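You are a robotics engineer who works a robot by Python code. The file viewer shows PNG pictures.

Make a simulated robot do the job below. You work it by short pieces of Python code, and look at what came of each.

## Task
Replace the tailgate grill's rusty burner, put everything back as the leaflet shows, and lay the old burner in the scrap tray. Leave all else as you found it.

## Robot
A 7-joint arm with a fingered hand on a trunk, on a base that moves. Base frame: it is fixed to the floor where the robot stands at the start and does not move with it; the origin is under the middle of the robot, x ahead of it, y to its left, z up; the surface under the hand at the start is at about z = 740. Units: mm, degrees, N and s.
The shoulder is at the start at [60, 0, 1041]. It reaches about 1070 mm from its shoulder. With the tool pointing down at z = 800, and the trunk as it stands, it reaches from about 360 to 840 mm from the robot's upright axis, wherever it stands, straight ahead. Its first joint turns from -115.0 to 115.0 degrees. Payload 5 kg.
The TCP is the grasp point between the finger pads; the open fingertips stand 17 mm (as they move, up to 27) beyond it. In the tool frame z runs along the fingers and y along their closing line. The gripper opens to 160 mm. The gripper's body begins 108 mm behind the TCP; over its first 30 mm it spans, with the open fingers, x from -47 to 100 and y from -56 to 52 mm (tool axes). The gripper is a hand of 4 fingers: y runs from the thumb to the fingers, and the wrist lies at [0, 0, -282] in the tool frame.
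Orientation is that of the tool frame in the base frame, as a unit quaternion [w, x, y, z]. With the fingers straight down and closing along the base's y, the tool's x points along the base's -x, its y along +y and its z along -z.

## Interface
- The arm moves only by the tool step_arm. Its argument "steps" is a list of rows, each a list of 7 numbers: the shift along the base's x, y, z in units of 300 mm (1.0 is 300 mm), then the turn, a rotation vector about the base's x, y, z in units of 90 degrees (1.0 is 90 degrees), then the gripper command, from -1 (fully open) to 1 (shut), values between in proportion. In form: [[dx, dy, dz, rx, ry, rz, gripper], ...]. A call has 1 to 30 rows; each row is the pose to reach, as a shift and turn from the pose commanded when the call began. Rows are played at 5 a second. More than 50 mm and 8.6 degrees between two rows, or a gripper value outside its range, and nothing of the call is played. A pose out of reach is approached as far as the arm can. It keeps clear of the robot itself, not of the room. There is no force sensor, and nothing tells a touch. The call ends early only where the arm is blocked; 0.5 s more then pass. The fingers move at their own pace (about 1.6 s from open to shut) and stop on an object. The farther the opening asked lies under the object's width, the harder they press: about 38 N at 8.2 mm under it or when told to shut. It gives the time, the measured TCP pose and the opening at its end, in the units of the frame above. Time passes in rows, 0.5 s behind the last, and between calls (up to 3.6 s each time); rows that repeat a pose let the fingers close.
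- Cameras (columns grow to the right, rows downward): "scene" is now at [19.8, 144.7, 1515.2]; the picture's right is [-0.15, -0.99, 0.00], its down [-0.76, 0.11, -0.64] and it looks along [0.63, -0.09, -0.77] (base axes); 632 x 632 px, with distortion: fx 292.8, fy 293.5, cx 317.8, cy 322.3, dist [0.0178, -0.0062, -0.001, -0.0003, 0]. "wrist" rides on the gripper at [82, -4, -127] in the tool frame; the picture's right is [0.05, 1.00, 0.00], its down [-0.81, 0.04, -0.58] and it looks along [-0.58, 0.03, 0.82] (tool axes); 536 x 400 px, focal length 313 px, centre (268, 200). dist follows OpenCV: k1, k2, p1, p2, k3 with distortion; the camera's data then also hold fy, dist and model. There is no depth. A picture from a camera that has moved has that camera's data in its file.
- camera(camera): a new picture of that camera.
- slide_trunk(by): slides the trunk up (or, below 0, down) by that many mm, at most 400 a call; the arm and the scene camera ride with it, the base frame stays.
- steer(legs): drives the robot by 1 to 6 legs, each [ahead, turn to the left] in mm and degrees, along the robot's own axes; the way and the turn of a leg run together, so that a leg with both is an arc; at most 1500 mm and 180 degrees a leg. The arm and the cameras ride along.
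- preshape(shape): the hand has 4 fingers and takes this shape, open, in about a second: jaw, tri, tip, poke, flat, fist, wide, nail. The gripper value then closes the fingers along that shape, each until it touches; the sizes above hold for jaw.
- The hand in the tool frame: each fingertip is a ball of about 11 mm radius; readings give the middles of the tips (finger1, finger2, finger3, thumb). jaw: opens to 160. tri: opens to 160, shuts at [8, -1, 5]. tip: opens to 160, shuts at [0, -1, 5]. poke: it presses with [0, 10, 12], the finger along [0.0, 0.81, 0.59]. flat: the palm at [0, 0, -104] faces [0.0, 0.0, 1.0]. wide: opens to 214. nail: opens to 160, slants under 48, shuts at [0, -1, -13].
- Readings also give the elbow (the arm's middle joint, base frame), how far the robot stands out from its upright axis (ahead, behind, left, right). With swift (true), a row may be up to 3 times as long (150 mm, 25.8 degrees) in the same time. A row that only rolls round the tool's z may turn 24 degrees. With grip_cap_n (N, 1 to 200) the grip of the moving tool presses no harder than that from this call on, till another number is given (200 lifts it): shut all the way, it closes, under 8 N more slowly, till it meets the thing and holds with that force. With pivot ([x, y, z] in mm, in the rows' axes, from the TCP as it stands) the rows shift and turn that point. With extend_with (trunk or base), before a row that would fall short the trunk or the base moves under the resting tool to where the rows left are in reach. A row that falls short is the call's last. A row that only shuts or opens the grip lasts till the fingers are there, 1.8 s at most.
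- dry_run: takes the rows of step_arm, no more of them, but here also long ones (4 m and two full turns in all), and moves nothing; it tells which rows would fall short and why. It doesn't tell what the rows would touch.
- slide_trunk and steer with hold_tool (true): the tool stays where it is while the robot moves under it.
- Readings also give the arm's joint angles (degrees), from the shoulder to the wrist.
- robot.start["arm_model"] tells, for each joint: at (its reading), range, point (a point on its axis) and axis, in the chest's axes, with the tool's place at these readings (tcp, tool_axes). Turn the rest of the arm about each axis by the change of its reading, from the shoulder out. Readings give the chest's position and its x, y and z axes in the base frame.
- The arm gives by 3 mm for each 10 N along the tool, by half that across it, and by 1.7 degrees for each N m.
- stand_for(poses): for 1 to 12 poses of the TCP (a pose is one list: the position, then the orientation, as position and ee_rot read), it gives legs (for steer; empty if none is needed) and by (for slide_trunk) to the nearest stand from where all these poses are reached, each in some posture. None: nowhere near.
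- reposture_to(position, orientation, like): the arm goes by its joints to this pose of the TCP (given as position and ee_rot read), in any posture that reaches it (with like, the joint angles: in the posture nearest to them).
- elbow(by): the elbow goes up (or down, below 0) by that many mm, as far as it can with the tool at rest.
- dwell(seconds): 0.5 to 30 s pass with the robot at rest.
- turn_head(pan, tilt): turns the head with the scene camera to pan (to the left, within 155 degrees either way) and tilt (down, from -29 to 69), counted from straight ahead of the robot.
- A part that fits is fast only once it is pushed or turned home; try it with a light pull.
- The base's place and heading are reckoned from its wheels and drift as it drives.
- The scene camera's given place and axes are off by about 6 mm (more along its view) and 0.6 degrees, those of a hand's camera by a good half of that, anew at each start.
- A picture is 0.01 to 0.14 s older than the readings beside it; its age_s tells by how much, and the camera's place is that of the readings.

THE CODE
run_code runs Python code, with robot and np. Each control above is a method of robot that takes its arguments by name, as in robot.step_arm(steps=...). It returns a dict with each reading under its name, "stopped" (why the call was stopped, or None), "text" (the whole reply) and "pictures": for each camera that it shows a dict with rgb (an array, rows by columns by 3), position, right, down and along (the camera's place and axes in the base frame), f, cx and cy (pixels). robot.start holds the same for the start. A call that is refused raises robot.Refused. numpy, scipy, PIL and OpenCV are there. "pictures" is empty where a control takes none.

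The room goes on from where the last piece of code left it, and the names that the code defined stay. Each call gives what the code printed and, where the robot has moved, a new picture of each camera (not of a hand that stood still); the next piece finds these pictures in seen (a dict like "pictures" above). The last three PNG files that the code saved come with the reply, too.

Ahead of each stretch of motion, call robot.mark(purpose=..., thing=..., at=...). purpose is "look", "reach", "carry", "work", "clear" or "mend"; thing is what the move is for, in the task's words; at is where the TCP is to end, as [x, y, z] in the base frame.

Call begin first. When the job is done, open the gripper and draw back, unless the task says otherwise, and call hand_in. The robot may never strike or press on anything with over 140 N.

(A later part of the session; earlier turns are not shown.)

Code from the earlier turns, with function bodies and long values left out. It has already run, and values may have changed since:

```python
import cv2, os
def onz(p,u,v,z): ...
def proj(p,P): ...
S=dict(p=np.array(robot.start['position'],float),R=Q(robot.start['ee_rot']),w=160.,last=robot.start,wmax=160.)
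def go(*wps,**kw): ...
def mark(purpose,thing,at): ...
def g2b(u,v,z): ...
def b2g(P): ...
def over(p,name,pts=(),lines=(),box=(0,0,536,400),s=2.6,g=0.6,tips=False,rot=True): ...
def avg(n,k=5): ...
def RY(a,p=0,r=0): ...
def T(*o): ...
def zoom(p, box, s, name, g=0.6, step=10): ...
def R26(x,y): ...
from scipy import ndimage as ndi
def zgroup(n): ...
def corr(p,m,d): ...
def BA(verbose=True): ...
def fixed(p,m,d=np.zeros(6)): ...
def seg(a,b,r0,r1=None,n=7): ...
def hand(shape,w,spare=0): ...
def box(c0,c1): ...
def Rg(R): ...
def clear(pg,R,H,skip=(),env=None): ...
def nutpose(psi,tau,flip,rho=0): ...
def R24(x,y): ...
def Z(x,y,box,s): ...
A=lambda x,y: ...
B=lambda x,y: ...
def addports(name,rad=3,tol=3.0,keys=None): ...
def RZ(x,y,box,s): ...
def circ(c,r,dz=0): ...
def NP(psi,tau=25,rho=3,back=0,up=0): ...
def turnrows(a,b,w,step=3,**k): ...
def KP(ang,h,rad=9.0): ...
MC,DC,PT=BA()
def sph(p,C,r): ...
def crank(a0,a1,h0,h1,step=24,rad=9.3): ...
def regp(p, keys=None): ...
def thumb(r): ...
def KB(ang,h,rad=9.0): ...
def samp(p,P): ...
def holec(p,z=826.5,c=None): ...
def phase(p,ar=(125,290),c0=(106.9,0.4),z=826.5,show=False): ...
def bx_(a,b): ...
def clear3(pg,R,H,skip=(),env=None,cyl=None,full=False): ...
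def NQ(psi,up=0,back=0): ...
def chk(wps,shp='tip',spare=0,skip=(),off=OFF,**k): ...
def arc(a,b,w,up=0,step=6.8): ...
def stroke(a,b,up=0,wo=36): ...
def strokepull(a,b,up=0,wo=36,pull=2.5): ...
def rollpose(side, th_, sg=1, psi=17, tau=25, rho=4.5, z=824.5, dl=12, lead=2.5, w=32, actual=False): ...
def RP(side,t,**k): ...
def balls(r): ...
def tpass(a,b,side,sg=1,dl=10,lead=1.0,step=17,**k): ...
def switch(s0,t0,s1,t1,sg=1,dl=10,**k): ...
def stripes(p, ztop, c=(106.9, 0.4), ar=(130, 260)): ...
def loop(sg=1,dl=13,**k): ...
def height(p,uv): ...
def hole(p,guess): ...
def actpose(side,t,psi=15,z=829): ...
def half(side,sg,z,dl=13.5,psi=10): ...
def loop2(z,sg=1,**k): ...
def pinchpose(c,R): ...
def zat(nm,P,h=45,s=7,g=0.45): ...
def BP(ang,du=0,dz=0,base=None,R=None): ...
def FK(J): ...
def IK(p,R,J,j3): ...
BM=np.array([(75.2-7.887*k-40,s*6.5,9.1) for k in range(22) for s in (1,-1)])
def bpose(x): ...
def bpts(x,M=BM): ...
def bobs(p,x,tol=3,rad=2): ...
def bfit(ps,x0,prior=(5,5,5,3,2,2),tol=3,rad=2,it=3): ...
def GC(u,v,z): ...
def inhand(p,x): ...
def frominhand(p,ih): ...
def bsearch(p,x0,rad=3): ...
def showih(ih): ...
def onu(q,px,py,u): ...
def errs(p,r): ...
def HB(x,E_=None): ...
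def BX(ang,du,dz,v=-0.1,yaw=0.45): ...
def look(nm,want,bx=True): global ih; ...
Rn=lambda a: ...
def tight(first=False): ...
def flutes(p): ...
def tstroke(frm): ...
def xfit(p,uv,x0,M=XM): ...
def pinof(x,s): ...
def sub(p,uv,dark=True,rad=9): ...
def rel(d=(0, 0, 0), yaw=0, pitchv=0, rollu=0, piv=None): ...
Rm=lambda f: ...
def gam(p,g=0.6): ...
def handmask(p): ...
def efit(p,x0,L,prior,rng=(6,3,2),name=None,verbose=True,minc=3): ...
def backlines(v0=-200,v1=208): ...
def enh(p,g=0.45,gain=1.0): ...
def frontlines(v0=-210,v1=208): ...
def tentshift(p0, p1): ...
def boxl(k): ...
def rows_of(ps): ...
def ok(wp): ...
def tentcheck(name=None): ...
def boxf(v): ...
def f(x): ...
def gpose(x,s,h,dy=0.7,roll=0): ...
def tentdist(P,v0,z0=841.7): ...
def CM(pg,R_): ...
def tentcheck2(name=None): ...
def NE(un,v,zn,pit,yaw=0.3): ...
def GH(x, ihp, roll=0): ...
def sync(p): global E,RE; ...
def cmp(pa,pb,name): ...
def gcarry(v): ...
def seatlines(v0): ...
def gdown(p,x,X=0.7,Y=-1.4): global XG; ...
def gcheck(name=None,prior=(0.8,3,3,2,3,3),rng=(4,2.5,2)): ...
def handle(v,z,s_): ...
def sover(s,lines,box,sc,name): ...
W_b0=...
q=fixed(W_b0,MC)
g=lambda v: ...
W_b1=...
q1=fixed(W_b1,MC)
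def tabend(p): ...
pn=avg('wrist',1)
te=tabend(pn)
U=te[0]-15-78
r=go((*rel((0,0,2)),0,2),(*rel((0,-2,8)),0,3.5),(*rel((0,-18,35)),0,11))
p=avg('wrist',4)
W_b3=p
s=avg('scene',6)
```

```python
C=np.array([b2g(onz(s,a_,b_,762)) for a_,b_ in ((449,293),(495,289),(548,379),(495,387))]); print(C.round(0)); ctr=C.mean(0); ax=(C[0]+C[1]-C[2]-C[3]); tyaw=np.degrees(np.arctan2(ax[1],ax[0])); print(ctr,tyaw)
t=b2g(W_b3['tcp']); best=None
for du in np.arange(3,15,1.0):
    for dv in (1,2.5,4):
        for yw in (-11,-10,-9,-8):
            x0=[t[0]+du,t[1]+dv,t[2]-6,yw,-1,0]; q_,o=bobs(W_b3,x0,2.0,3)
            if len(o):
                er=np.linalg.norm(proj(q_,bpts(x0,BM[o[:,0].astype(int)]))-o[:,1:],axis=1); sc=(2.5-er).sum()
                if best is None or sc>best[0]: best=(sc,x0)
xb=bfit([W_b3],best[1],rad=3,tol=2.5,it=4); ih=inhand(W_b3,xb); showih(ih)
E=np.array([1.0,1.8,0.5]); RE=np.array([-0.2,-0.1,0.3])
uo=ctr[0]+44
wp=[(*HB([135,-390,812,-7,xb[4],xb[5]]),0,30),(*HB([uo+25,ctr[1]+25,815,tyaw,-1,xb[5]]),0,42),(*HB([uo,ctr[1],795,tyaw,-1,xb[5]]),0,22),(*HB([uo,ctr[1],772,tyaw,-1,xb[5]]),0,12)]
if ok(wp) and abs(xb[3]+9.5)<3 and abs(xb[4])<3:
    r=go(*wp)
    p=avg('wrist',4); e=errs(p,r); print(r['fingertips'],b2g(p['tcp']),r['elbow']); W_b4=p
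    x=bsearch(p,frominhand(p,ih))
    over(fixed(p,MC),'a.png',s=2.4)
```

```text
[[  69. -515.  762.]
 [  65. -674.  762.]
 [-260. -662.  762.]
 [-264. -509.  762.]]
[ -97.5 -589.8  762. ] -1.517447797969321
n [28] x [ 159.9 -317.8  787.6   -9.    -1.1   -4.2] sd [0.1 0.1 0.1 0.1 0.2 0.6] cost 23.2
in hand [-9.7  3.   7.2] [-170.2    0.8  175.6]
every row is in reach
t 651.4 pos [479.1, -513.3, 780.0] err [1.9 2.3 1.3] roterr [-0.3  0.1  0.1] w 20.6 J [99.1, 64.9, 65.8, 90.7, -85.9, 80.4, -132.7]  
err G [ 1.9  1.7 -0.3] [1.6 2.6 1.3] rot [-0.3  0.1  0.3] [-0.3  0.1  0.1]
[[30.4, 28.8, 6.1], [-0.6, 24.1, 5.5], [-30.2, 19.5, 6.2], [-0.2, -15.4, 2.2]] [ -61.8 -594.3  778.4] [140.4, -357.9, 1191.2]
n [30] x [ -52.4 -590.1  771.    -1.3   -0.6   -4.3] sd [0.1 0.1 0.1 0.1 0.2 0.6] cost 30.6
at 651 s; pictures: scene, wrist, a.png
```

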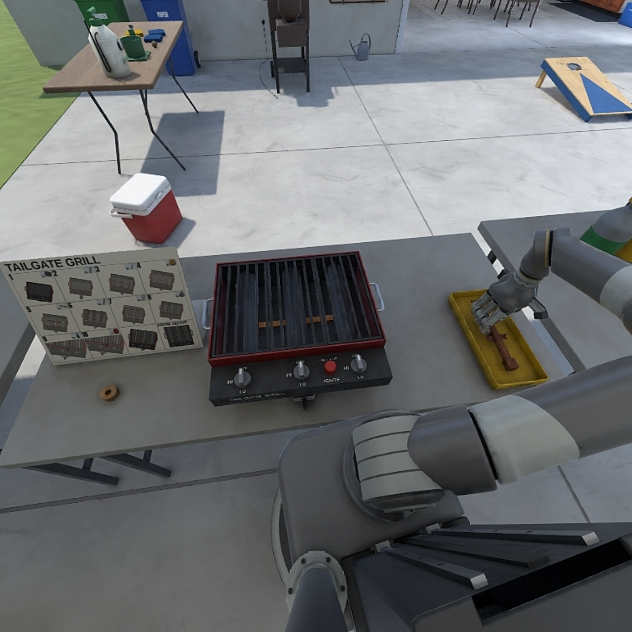

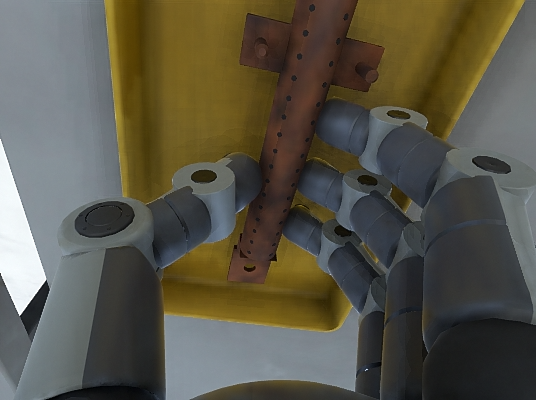

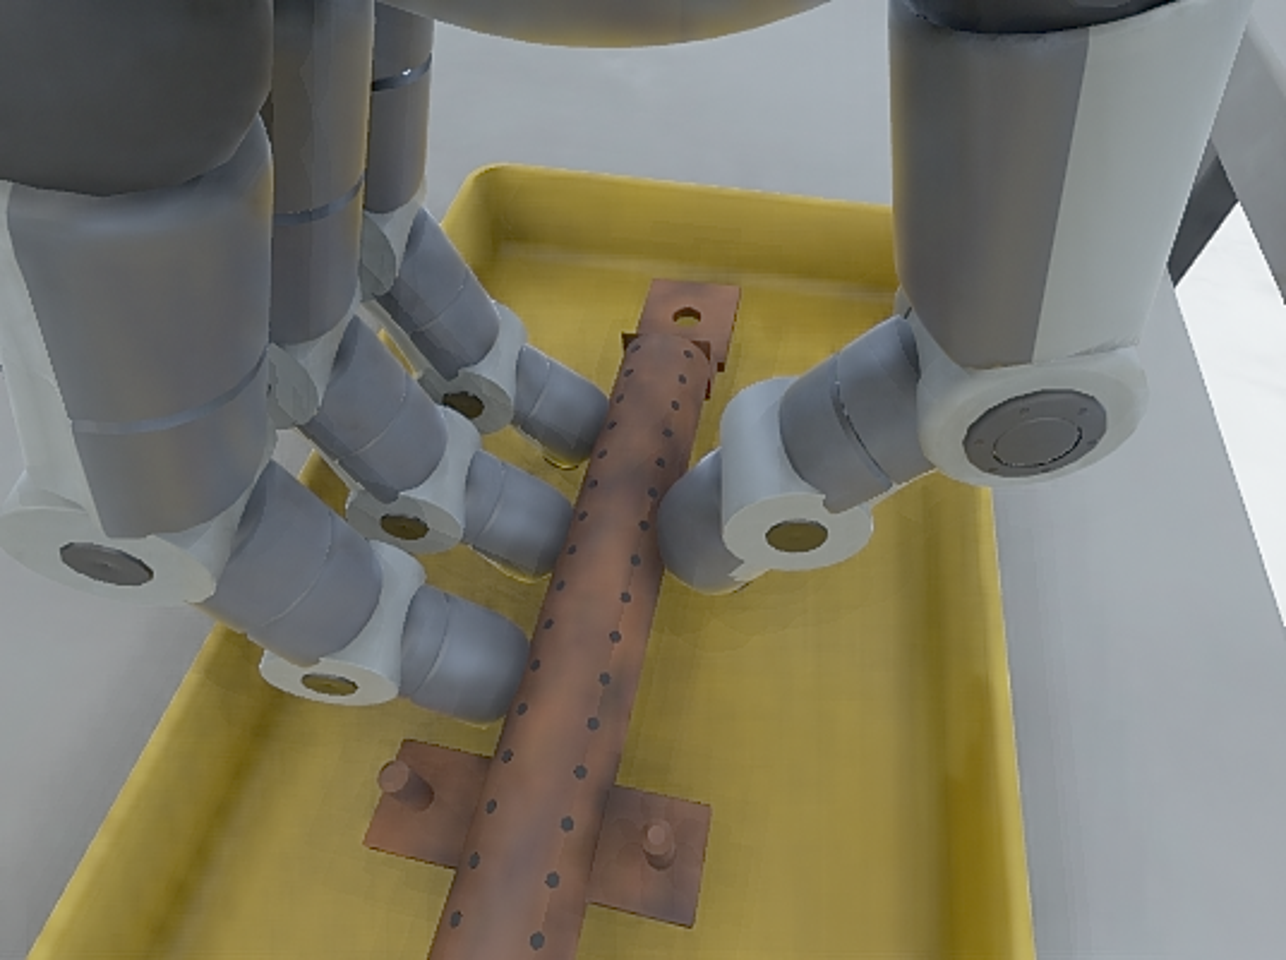

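```python
r=go((*rel((0,0,-12),rollu=1.0),0,6),(*rel((0,0,-18),rollu=1.5),0,2))
p=avg('wrist',4); e=errs(p,r); print(r['fingertips'],b2g(p['tcp'])); W_b5=p
x=bsearch(p,frominhand(p,ih)); showih(inhand(p,x))
over(fixed(p,MC),'a.png',s=2.4)
```

```text
t 652.6 pos [478.6, -512.8, 763.3] err [1.4 2.8 2.6] roterr [-0.3  0.   0.2] w 20.3 J [98.5, 66.6, 64.8, 89.6, -85.3, 79.9, -133.5]  
err G [0.2 3.6 1.7] [1.1 3.  2.6] rot [-0.4  0.2  0.3] [-0.3  0.1  0.2]
[[30.4, 28.8, 6.1], [-0.6, 24.1, 5.5], [-29.5, 18.4, 5.9], [-0.3, -15.1, 3.0]] [ -63.4 -592.4  762.4]
n [29] x [ -54.1 -588.5  754.9   -1.4   -0.    -2.6] sd [0.1 0.1 0.1 0.1 0.2 0.6] cost 25.9
in hand [-9.8  2.4  7.6] [-170.3    0.1  175.8]
at 653 s; pictures: scene, wrist, a.png
```

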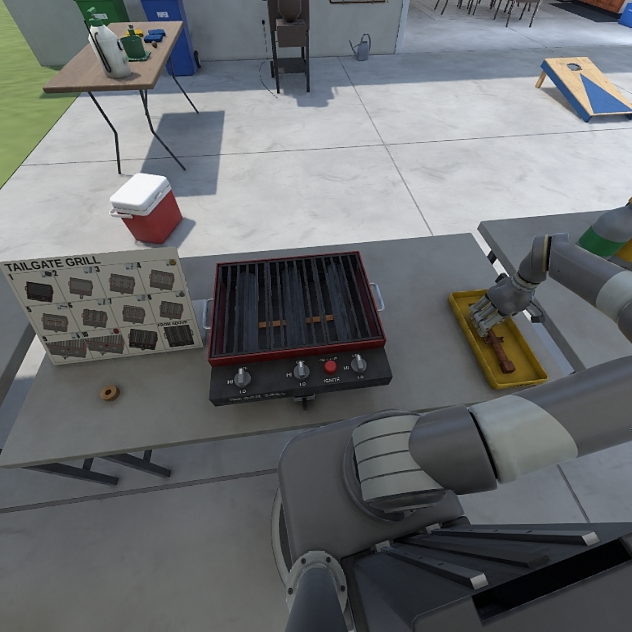

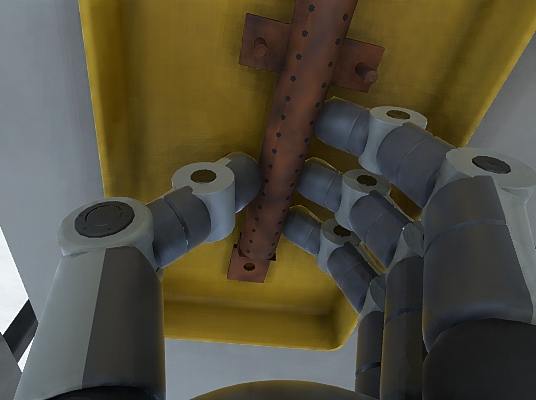

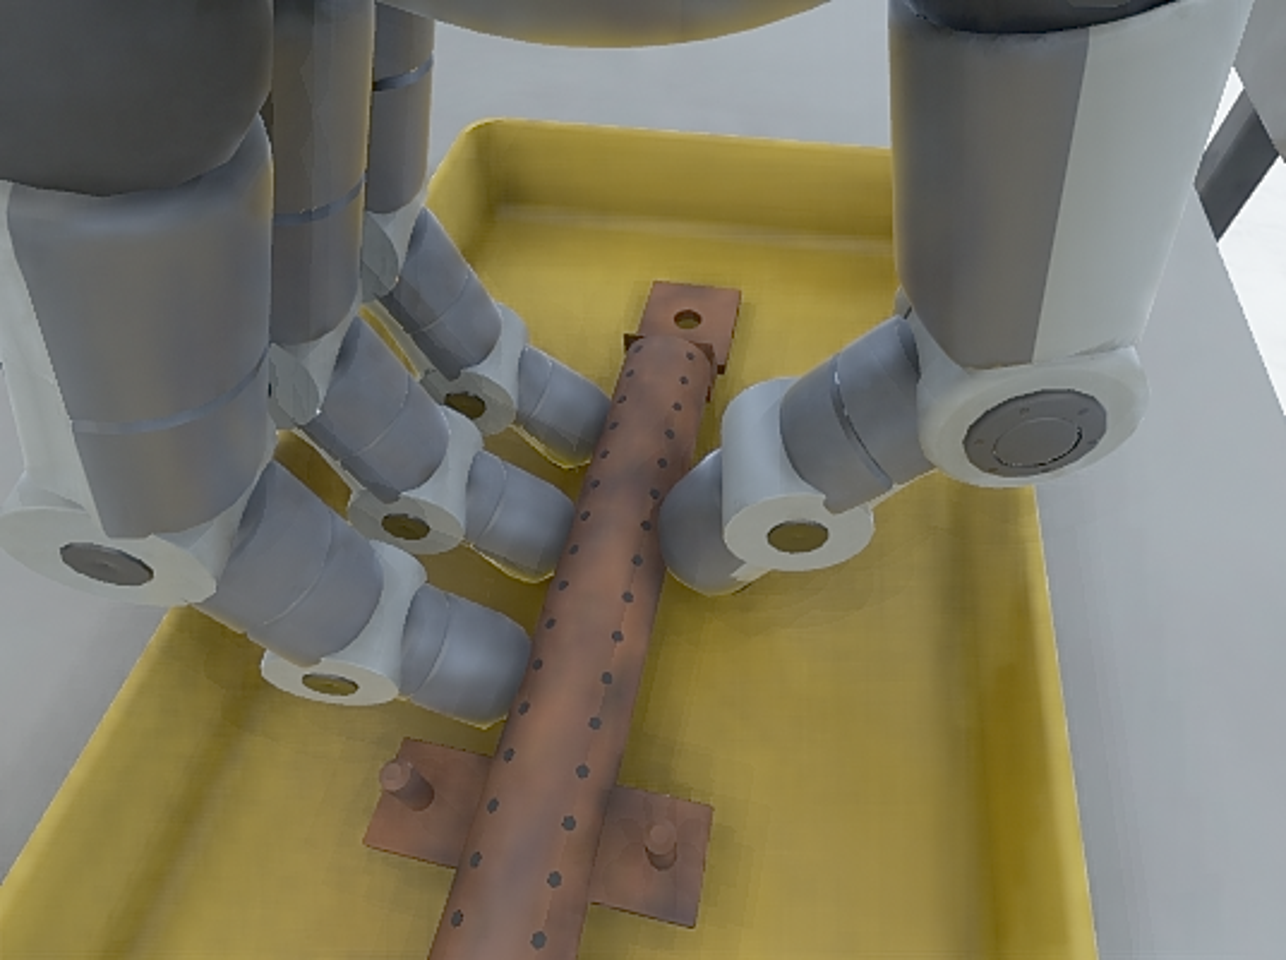

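```python
mark('clear','old burner',g2b(-60,-500,960))
r=go((None,None,26),(None,None,48),(*rel((0,0,25)),54,13),(*rel((0,0,90)),100,35),(g2b(-60,-500,960),RY(0),160,40))
p=avg('wrist',4); W_end=p; over(fixed(p,MC),'a.png',s=2.2)
s=avg('scene',10); S_end=s; zoom(s,(190,235,400,420),6,'b.png',g=0.55); zoom(s,(430,270,570,400),8,'c.png',g=0.55)
```

```text
t 657.0 pos [494.0, -418.2, 960.9] err [0.7 2.7 0.9] roterr [-0.2  0.   0.2] w 158.1 J [104.3, 46.1, 79.8, 98.1, -74.4, 91.9, -125.4]
at 657 s; pictures: scene, wrist, a.png, b.png, c.png
```

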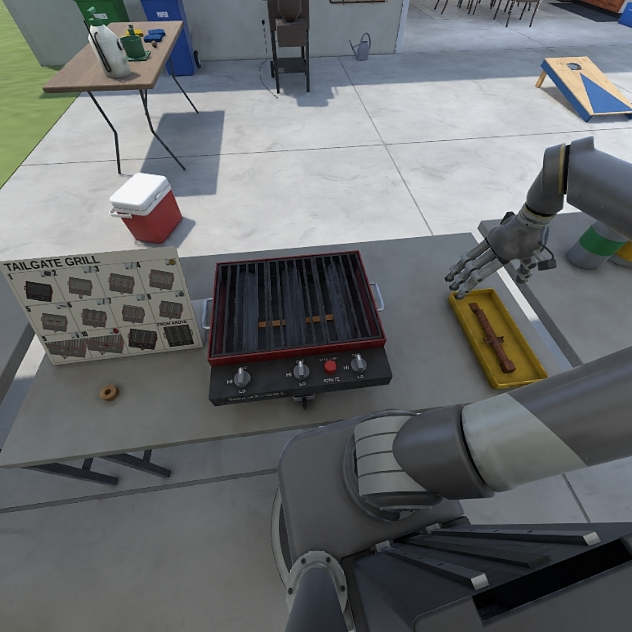

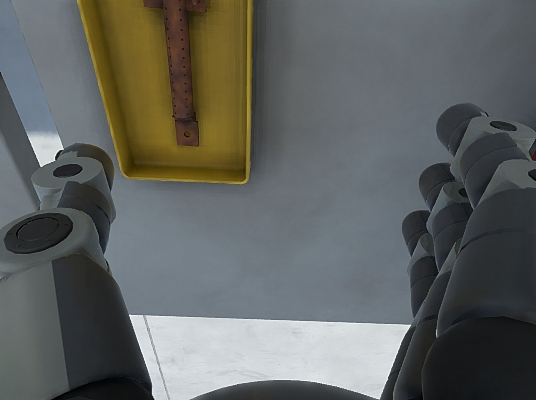

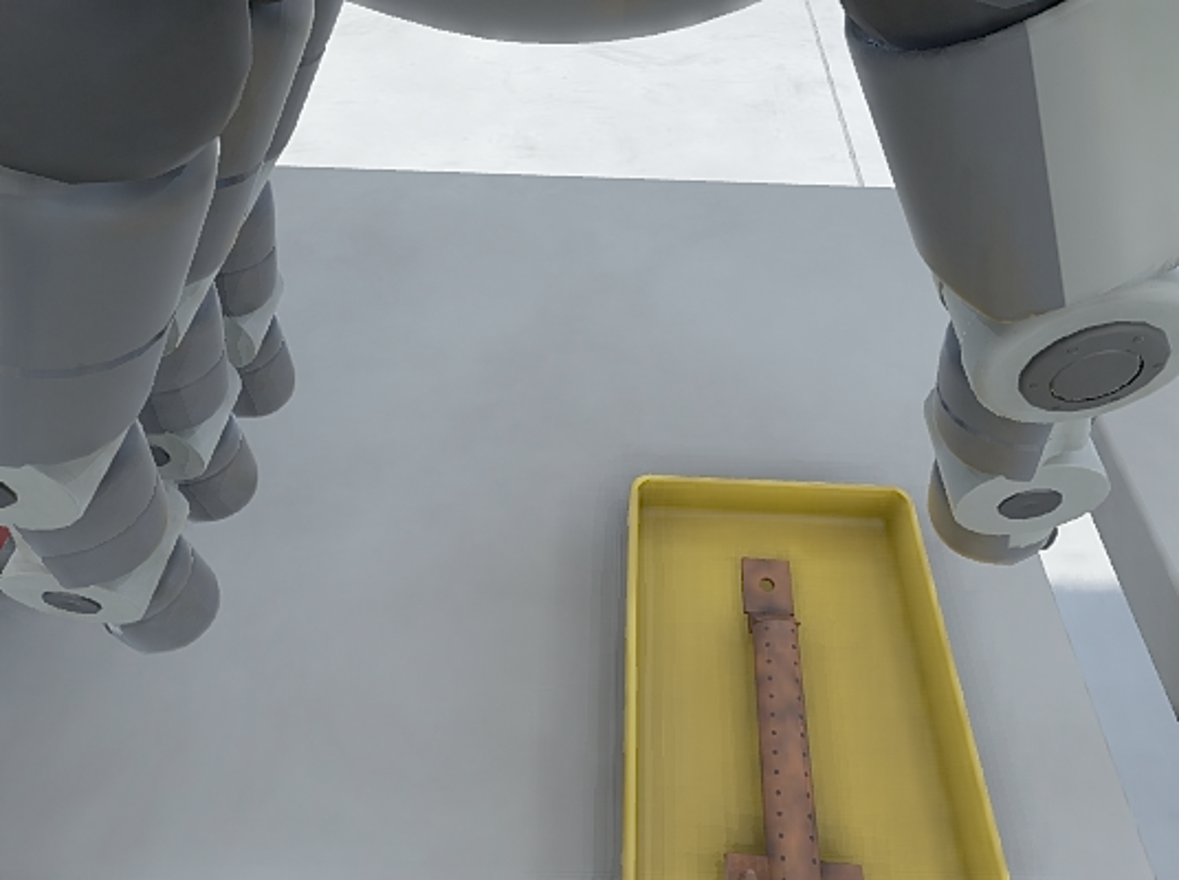

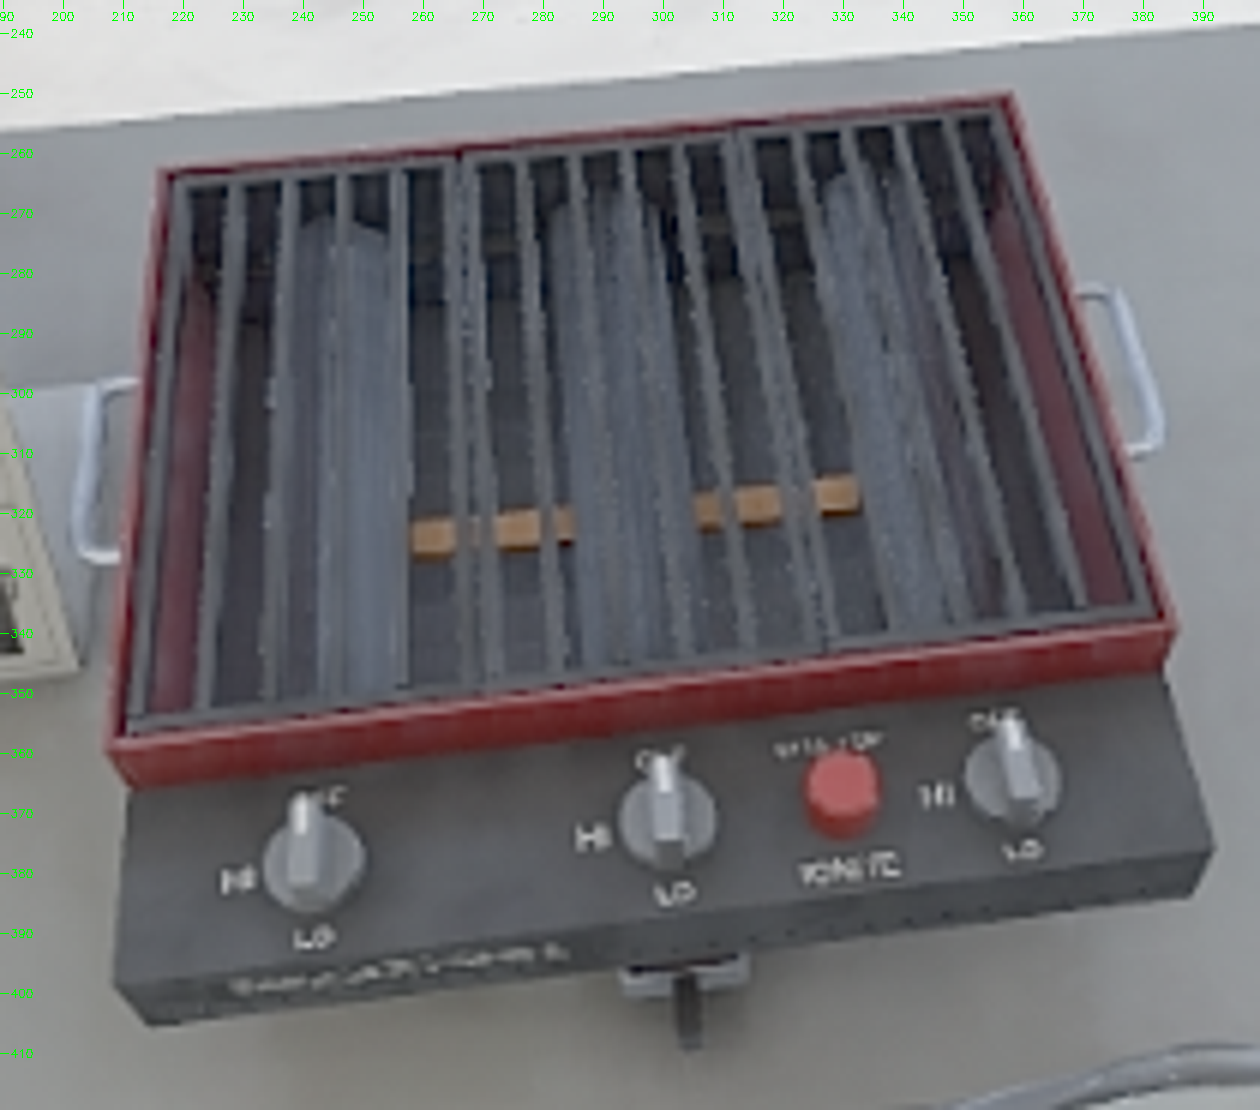

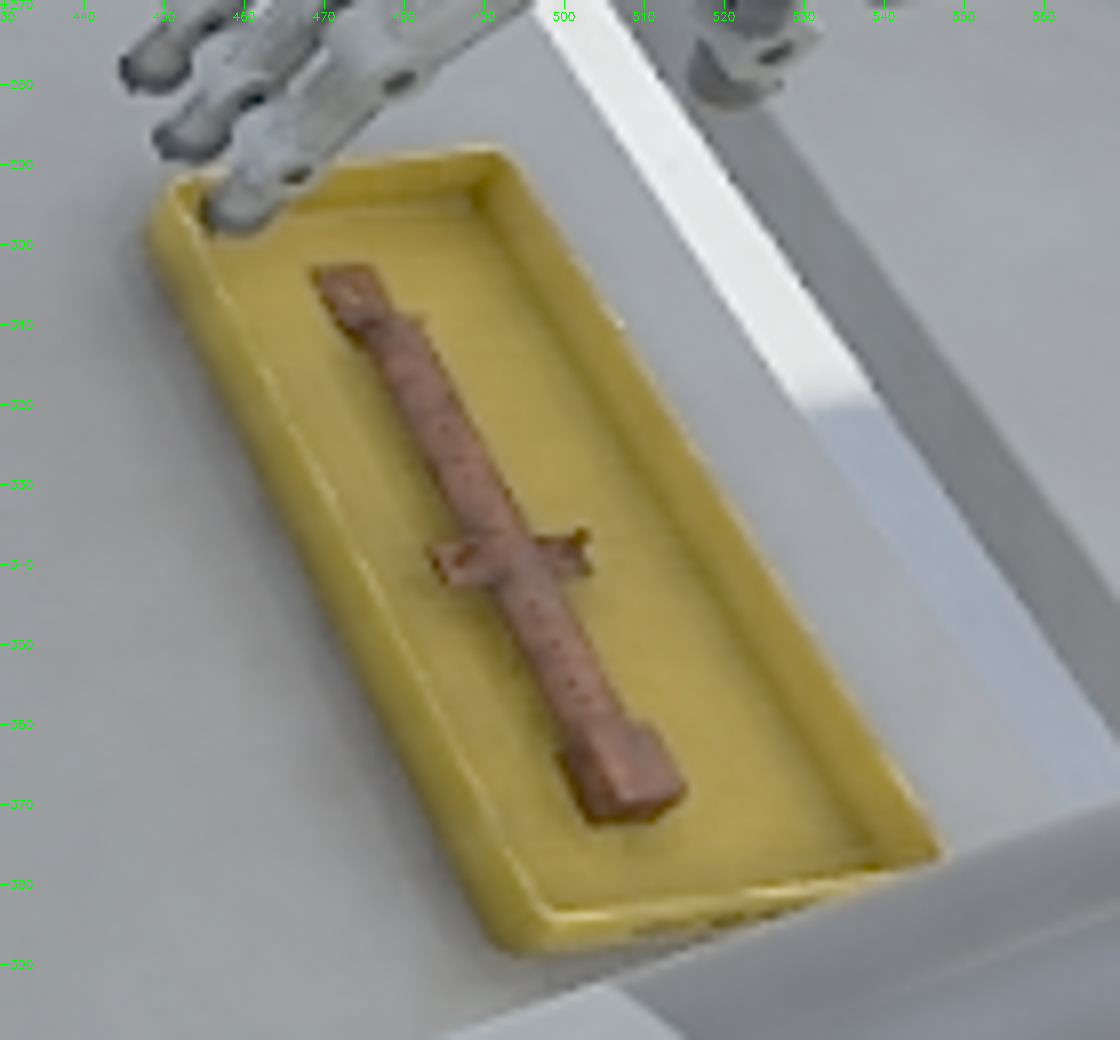

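```python
r=robot.dwell(seconds=2); S['last']=r
p=avg('wrist',4)
g0=np.mean(W_end['rgb'],2)[20:160,140:230].astype(np.float32); g1=np.mean(p['rgb'],2)[20:160,140:230].astype(np.float32)
print(cv2.phaseCorrelate(g0,g1))
```

```text
((0.02221436790231479, -0.19155308241865043), 0.9578937635009671)
at 659 s; pictures: scene, wrist
```

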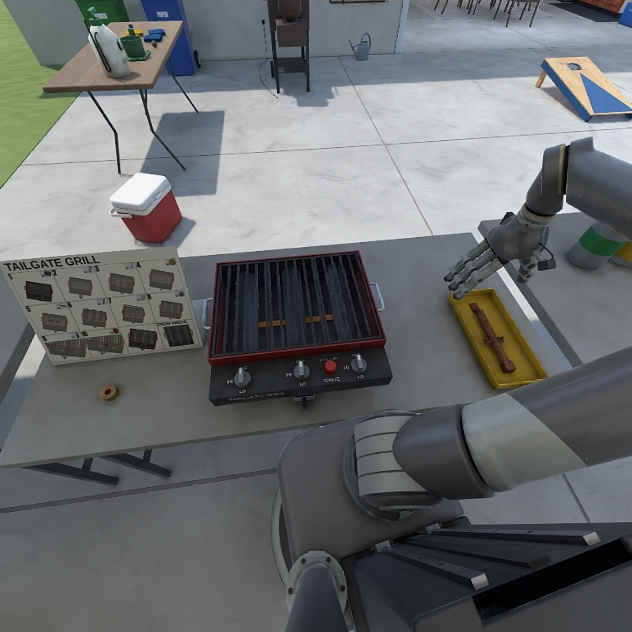

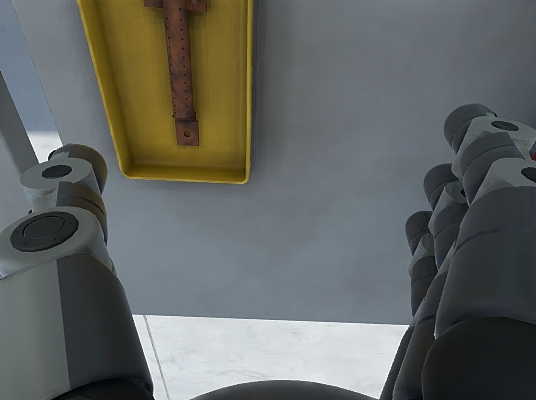

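Request:
hand_in()

```text
Handed in.
```

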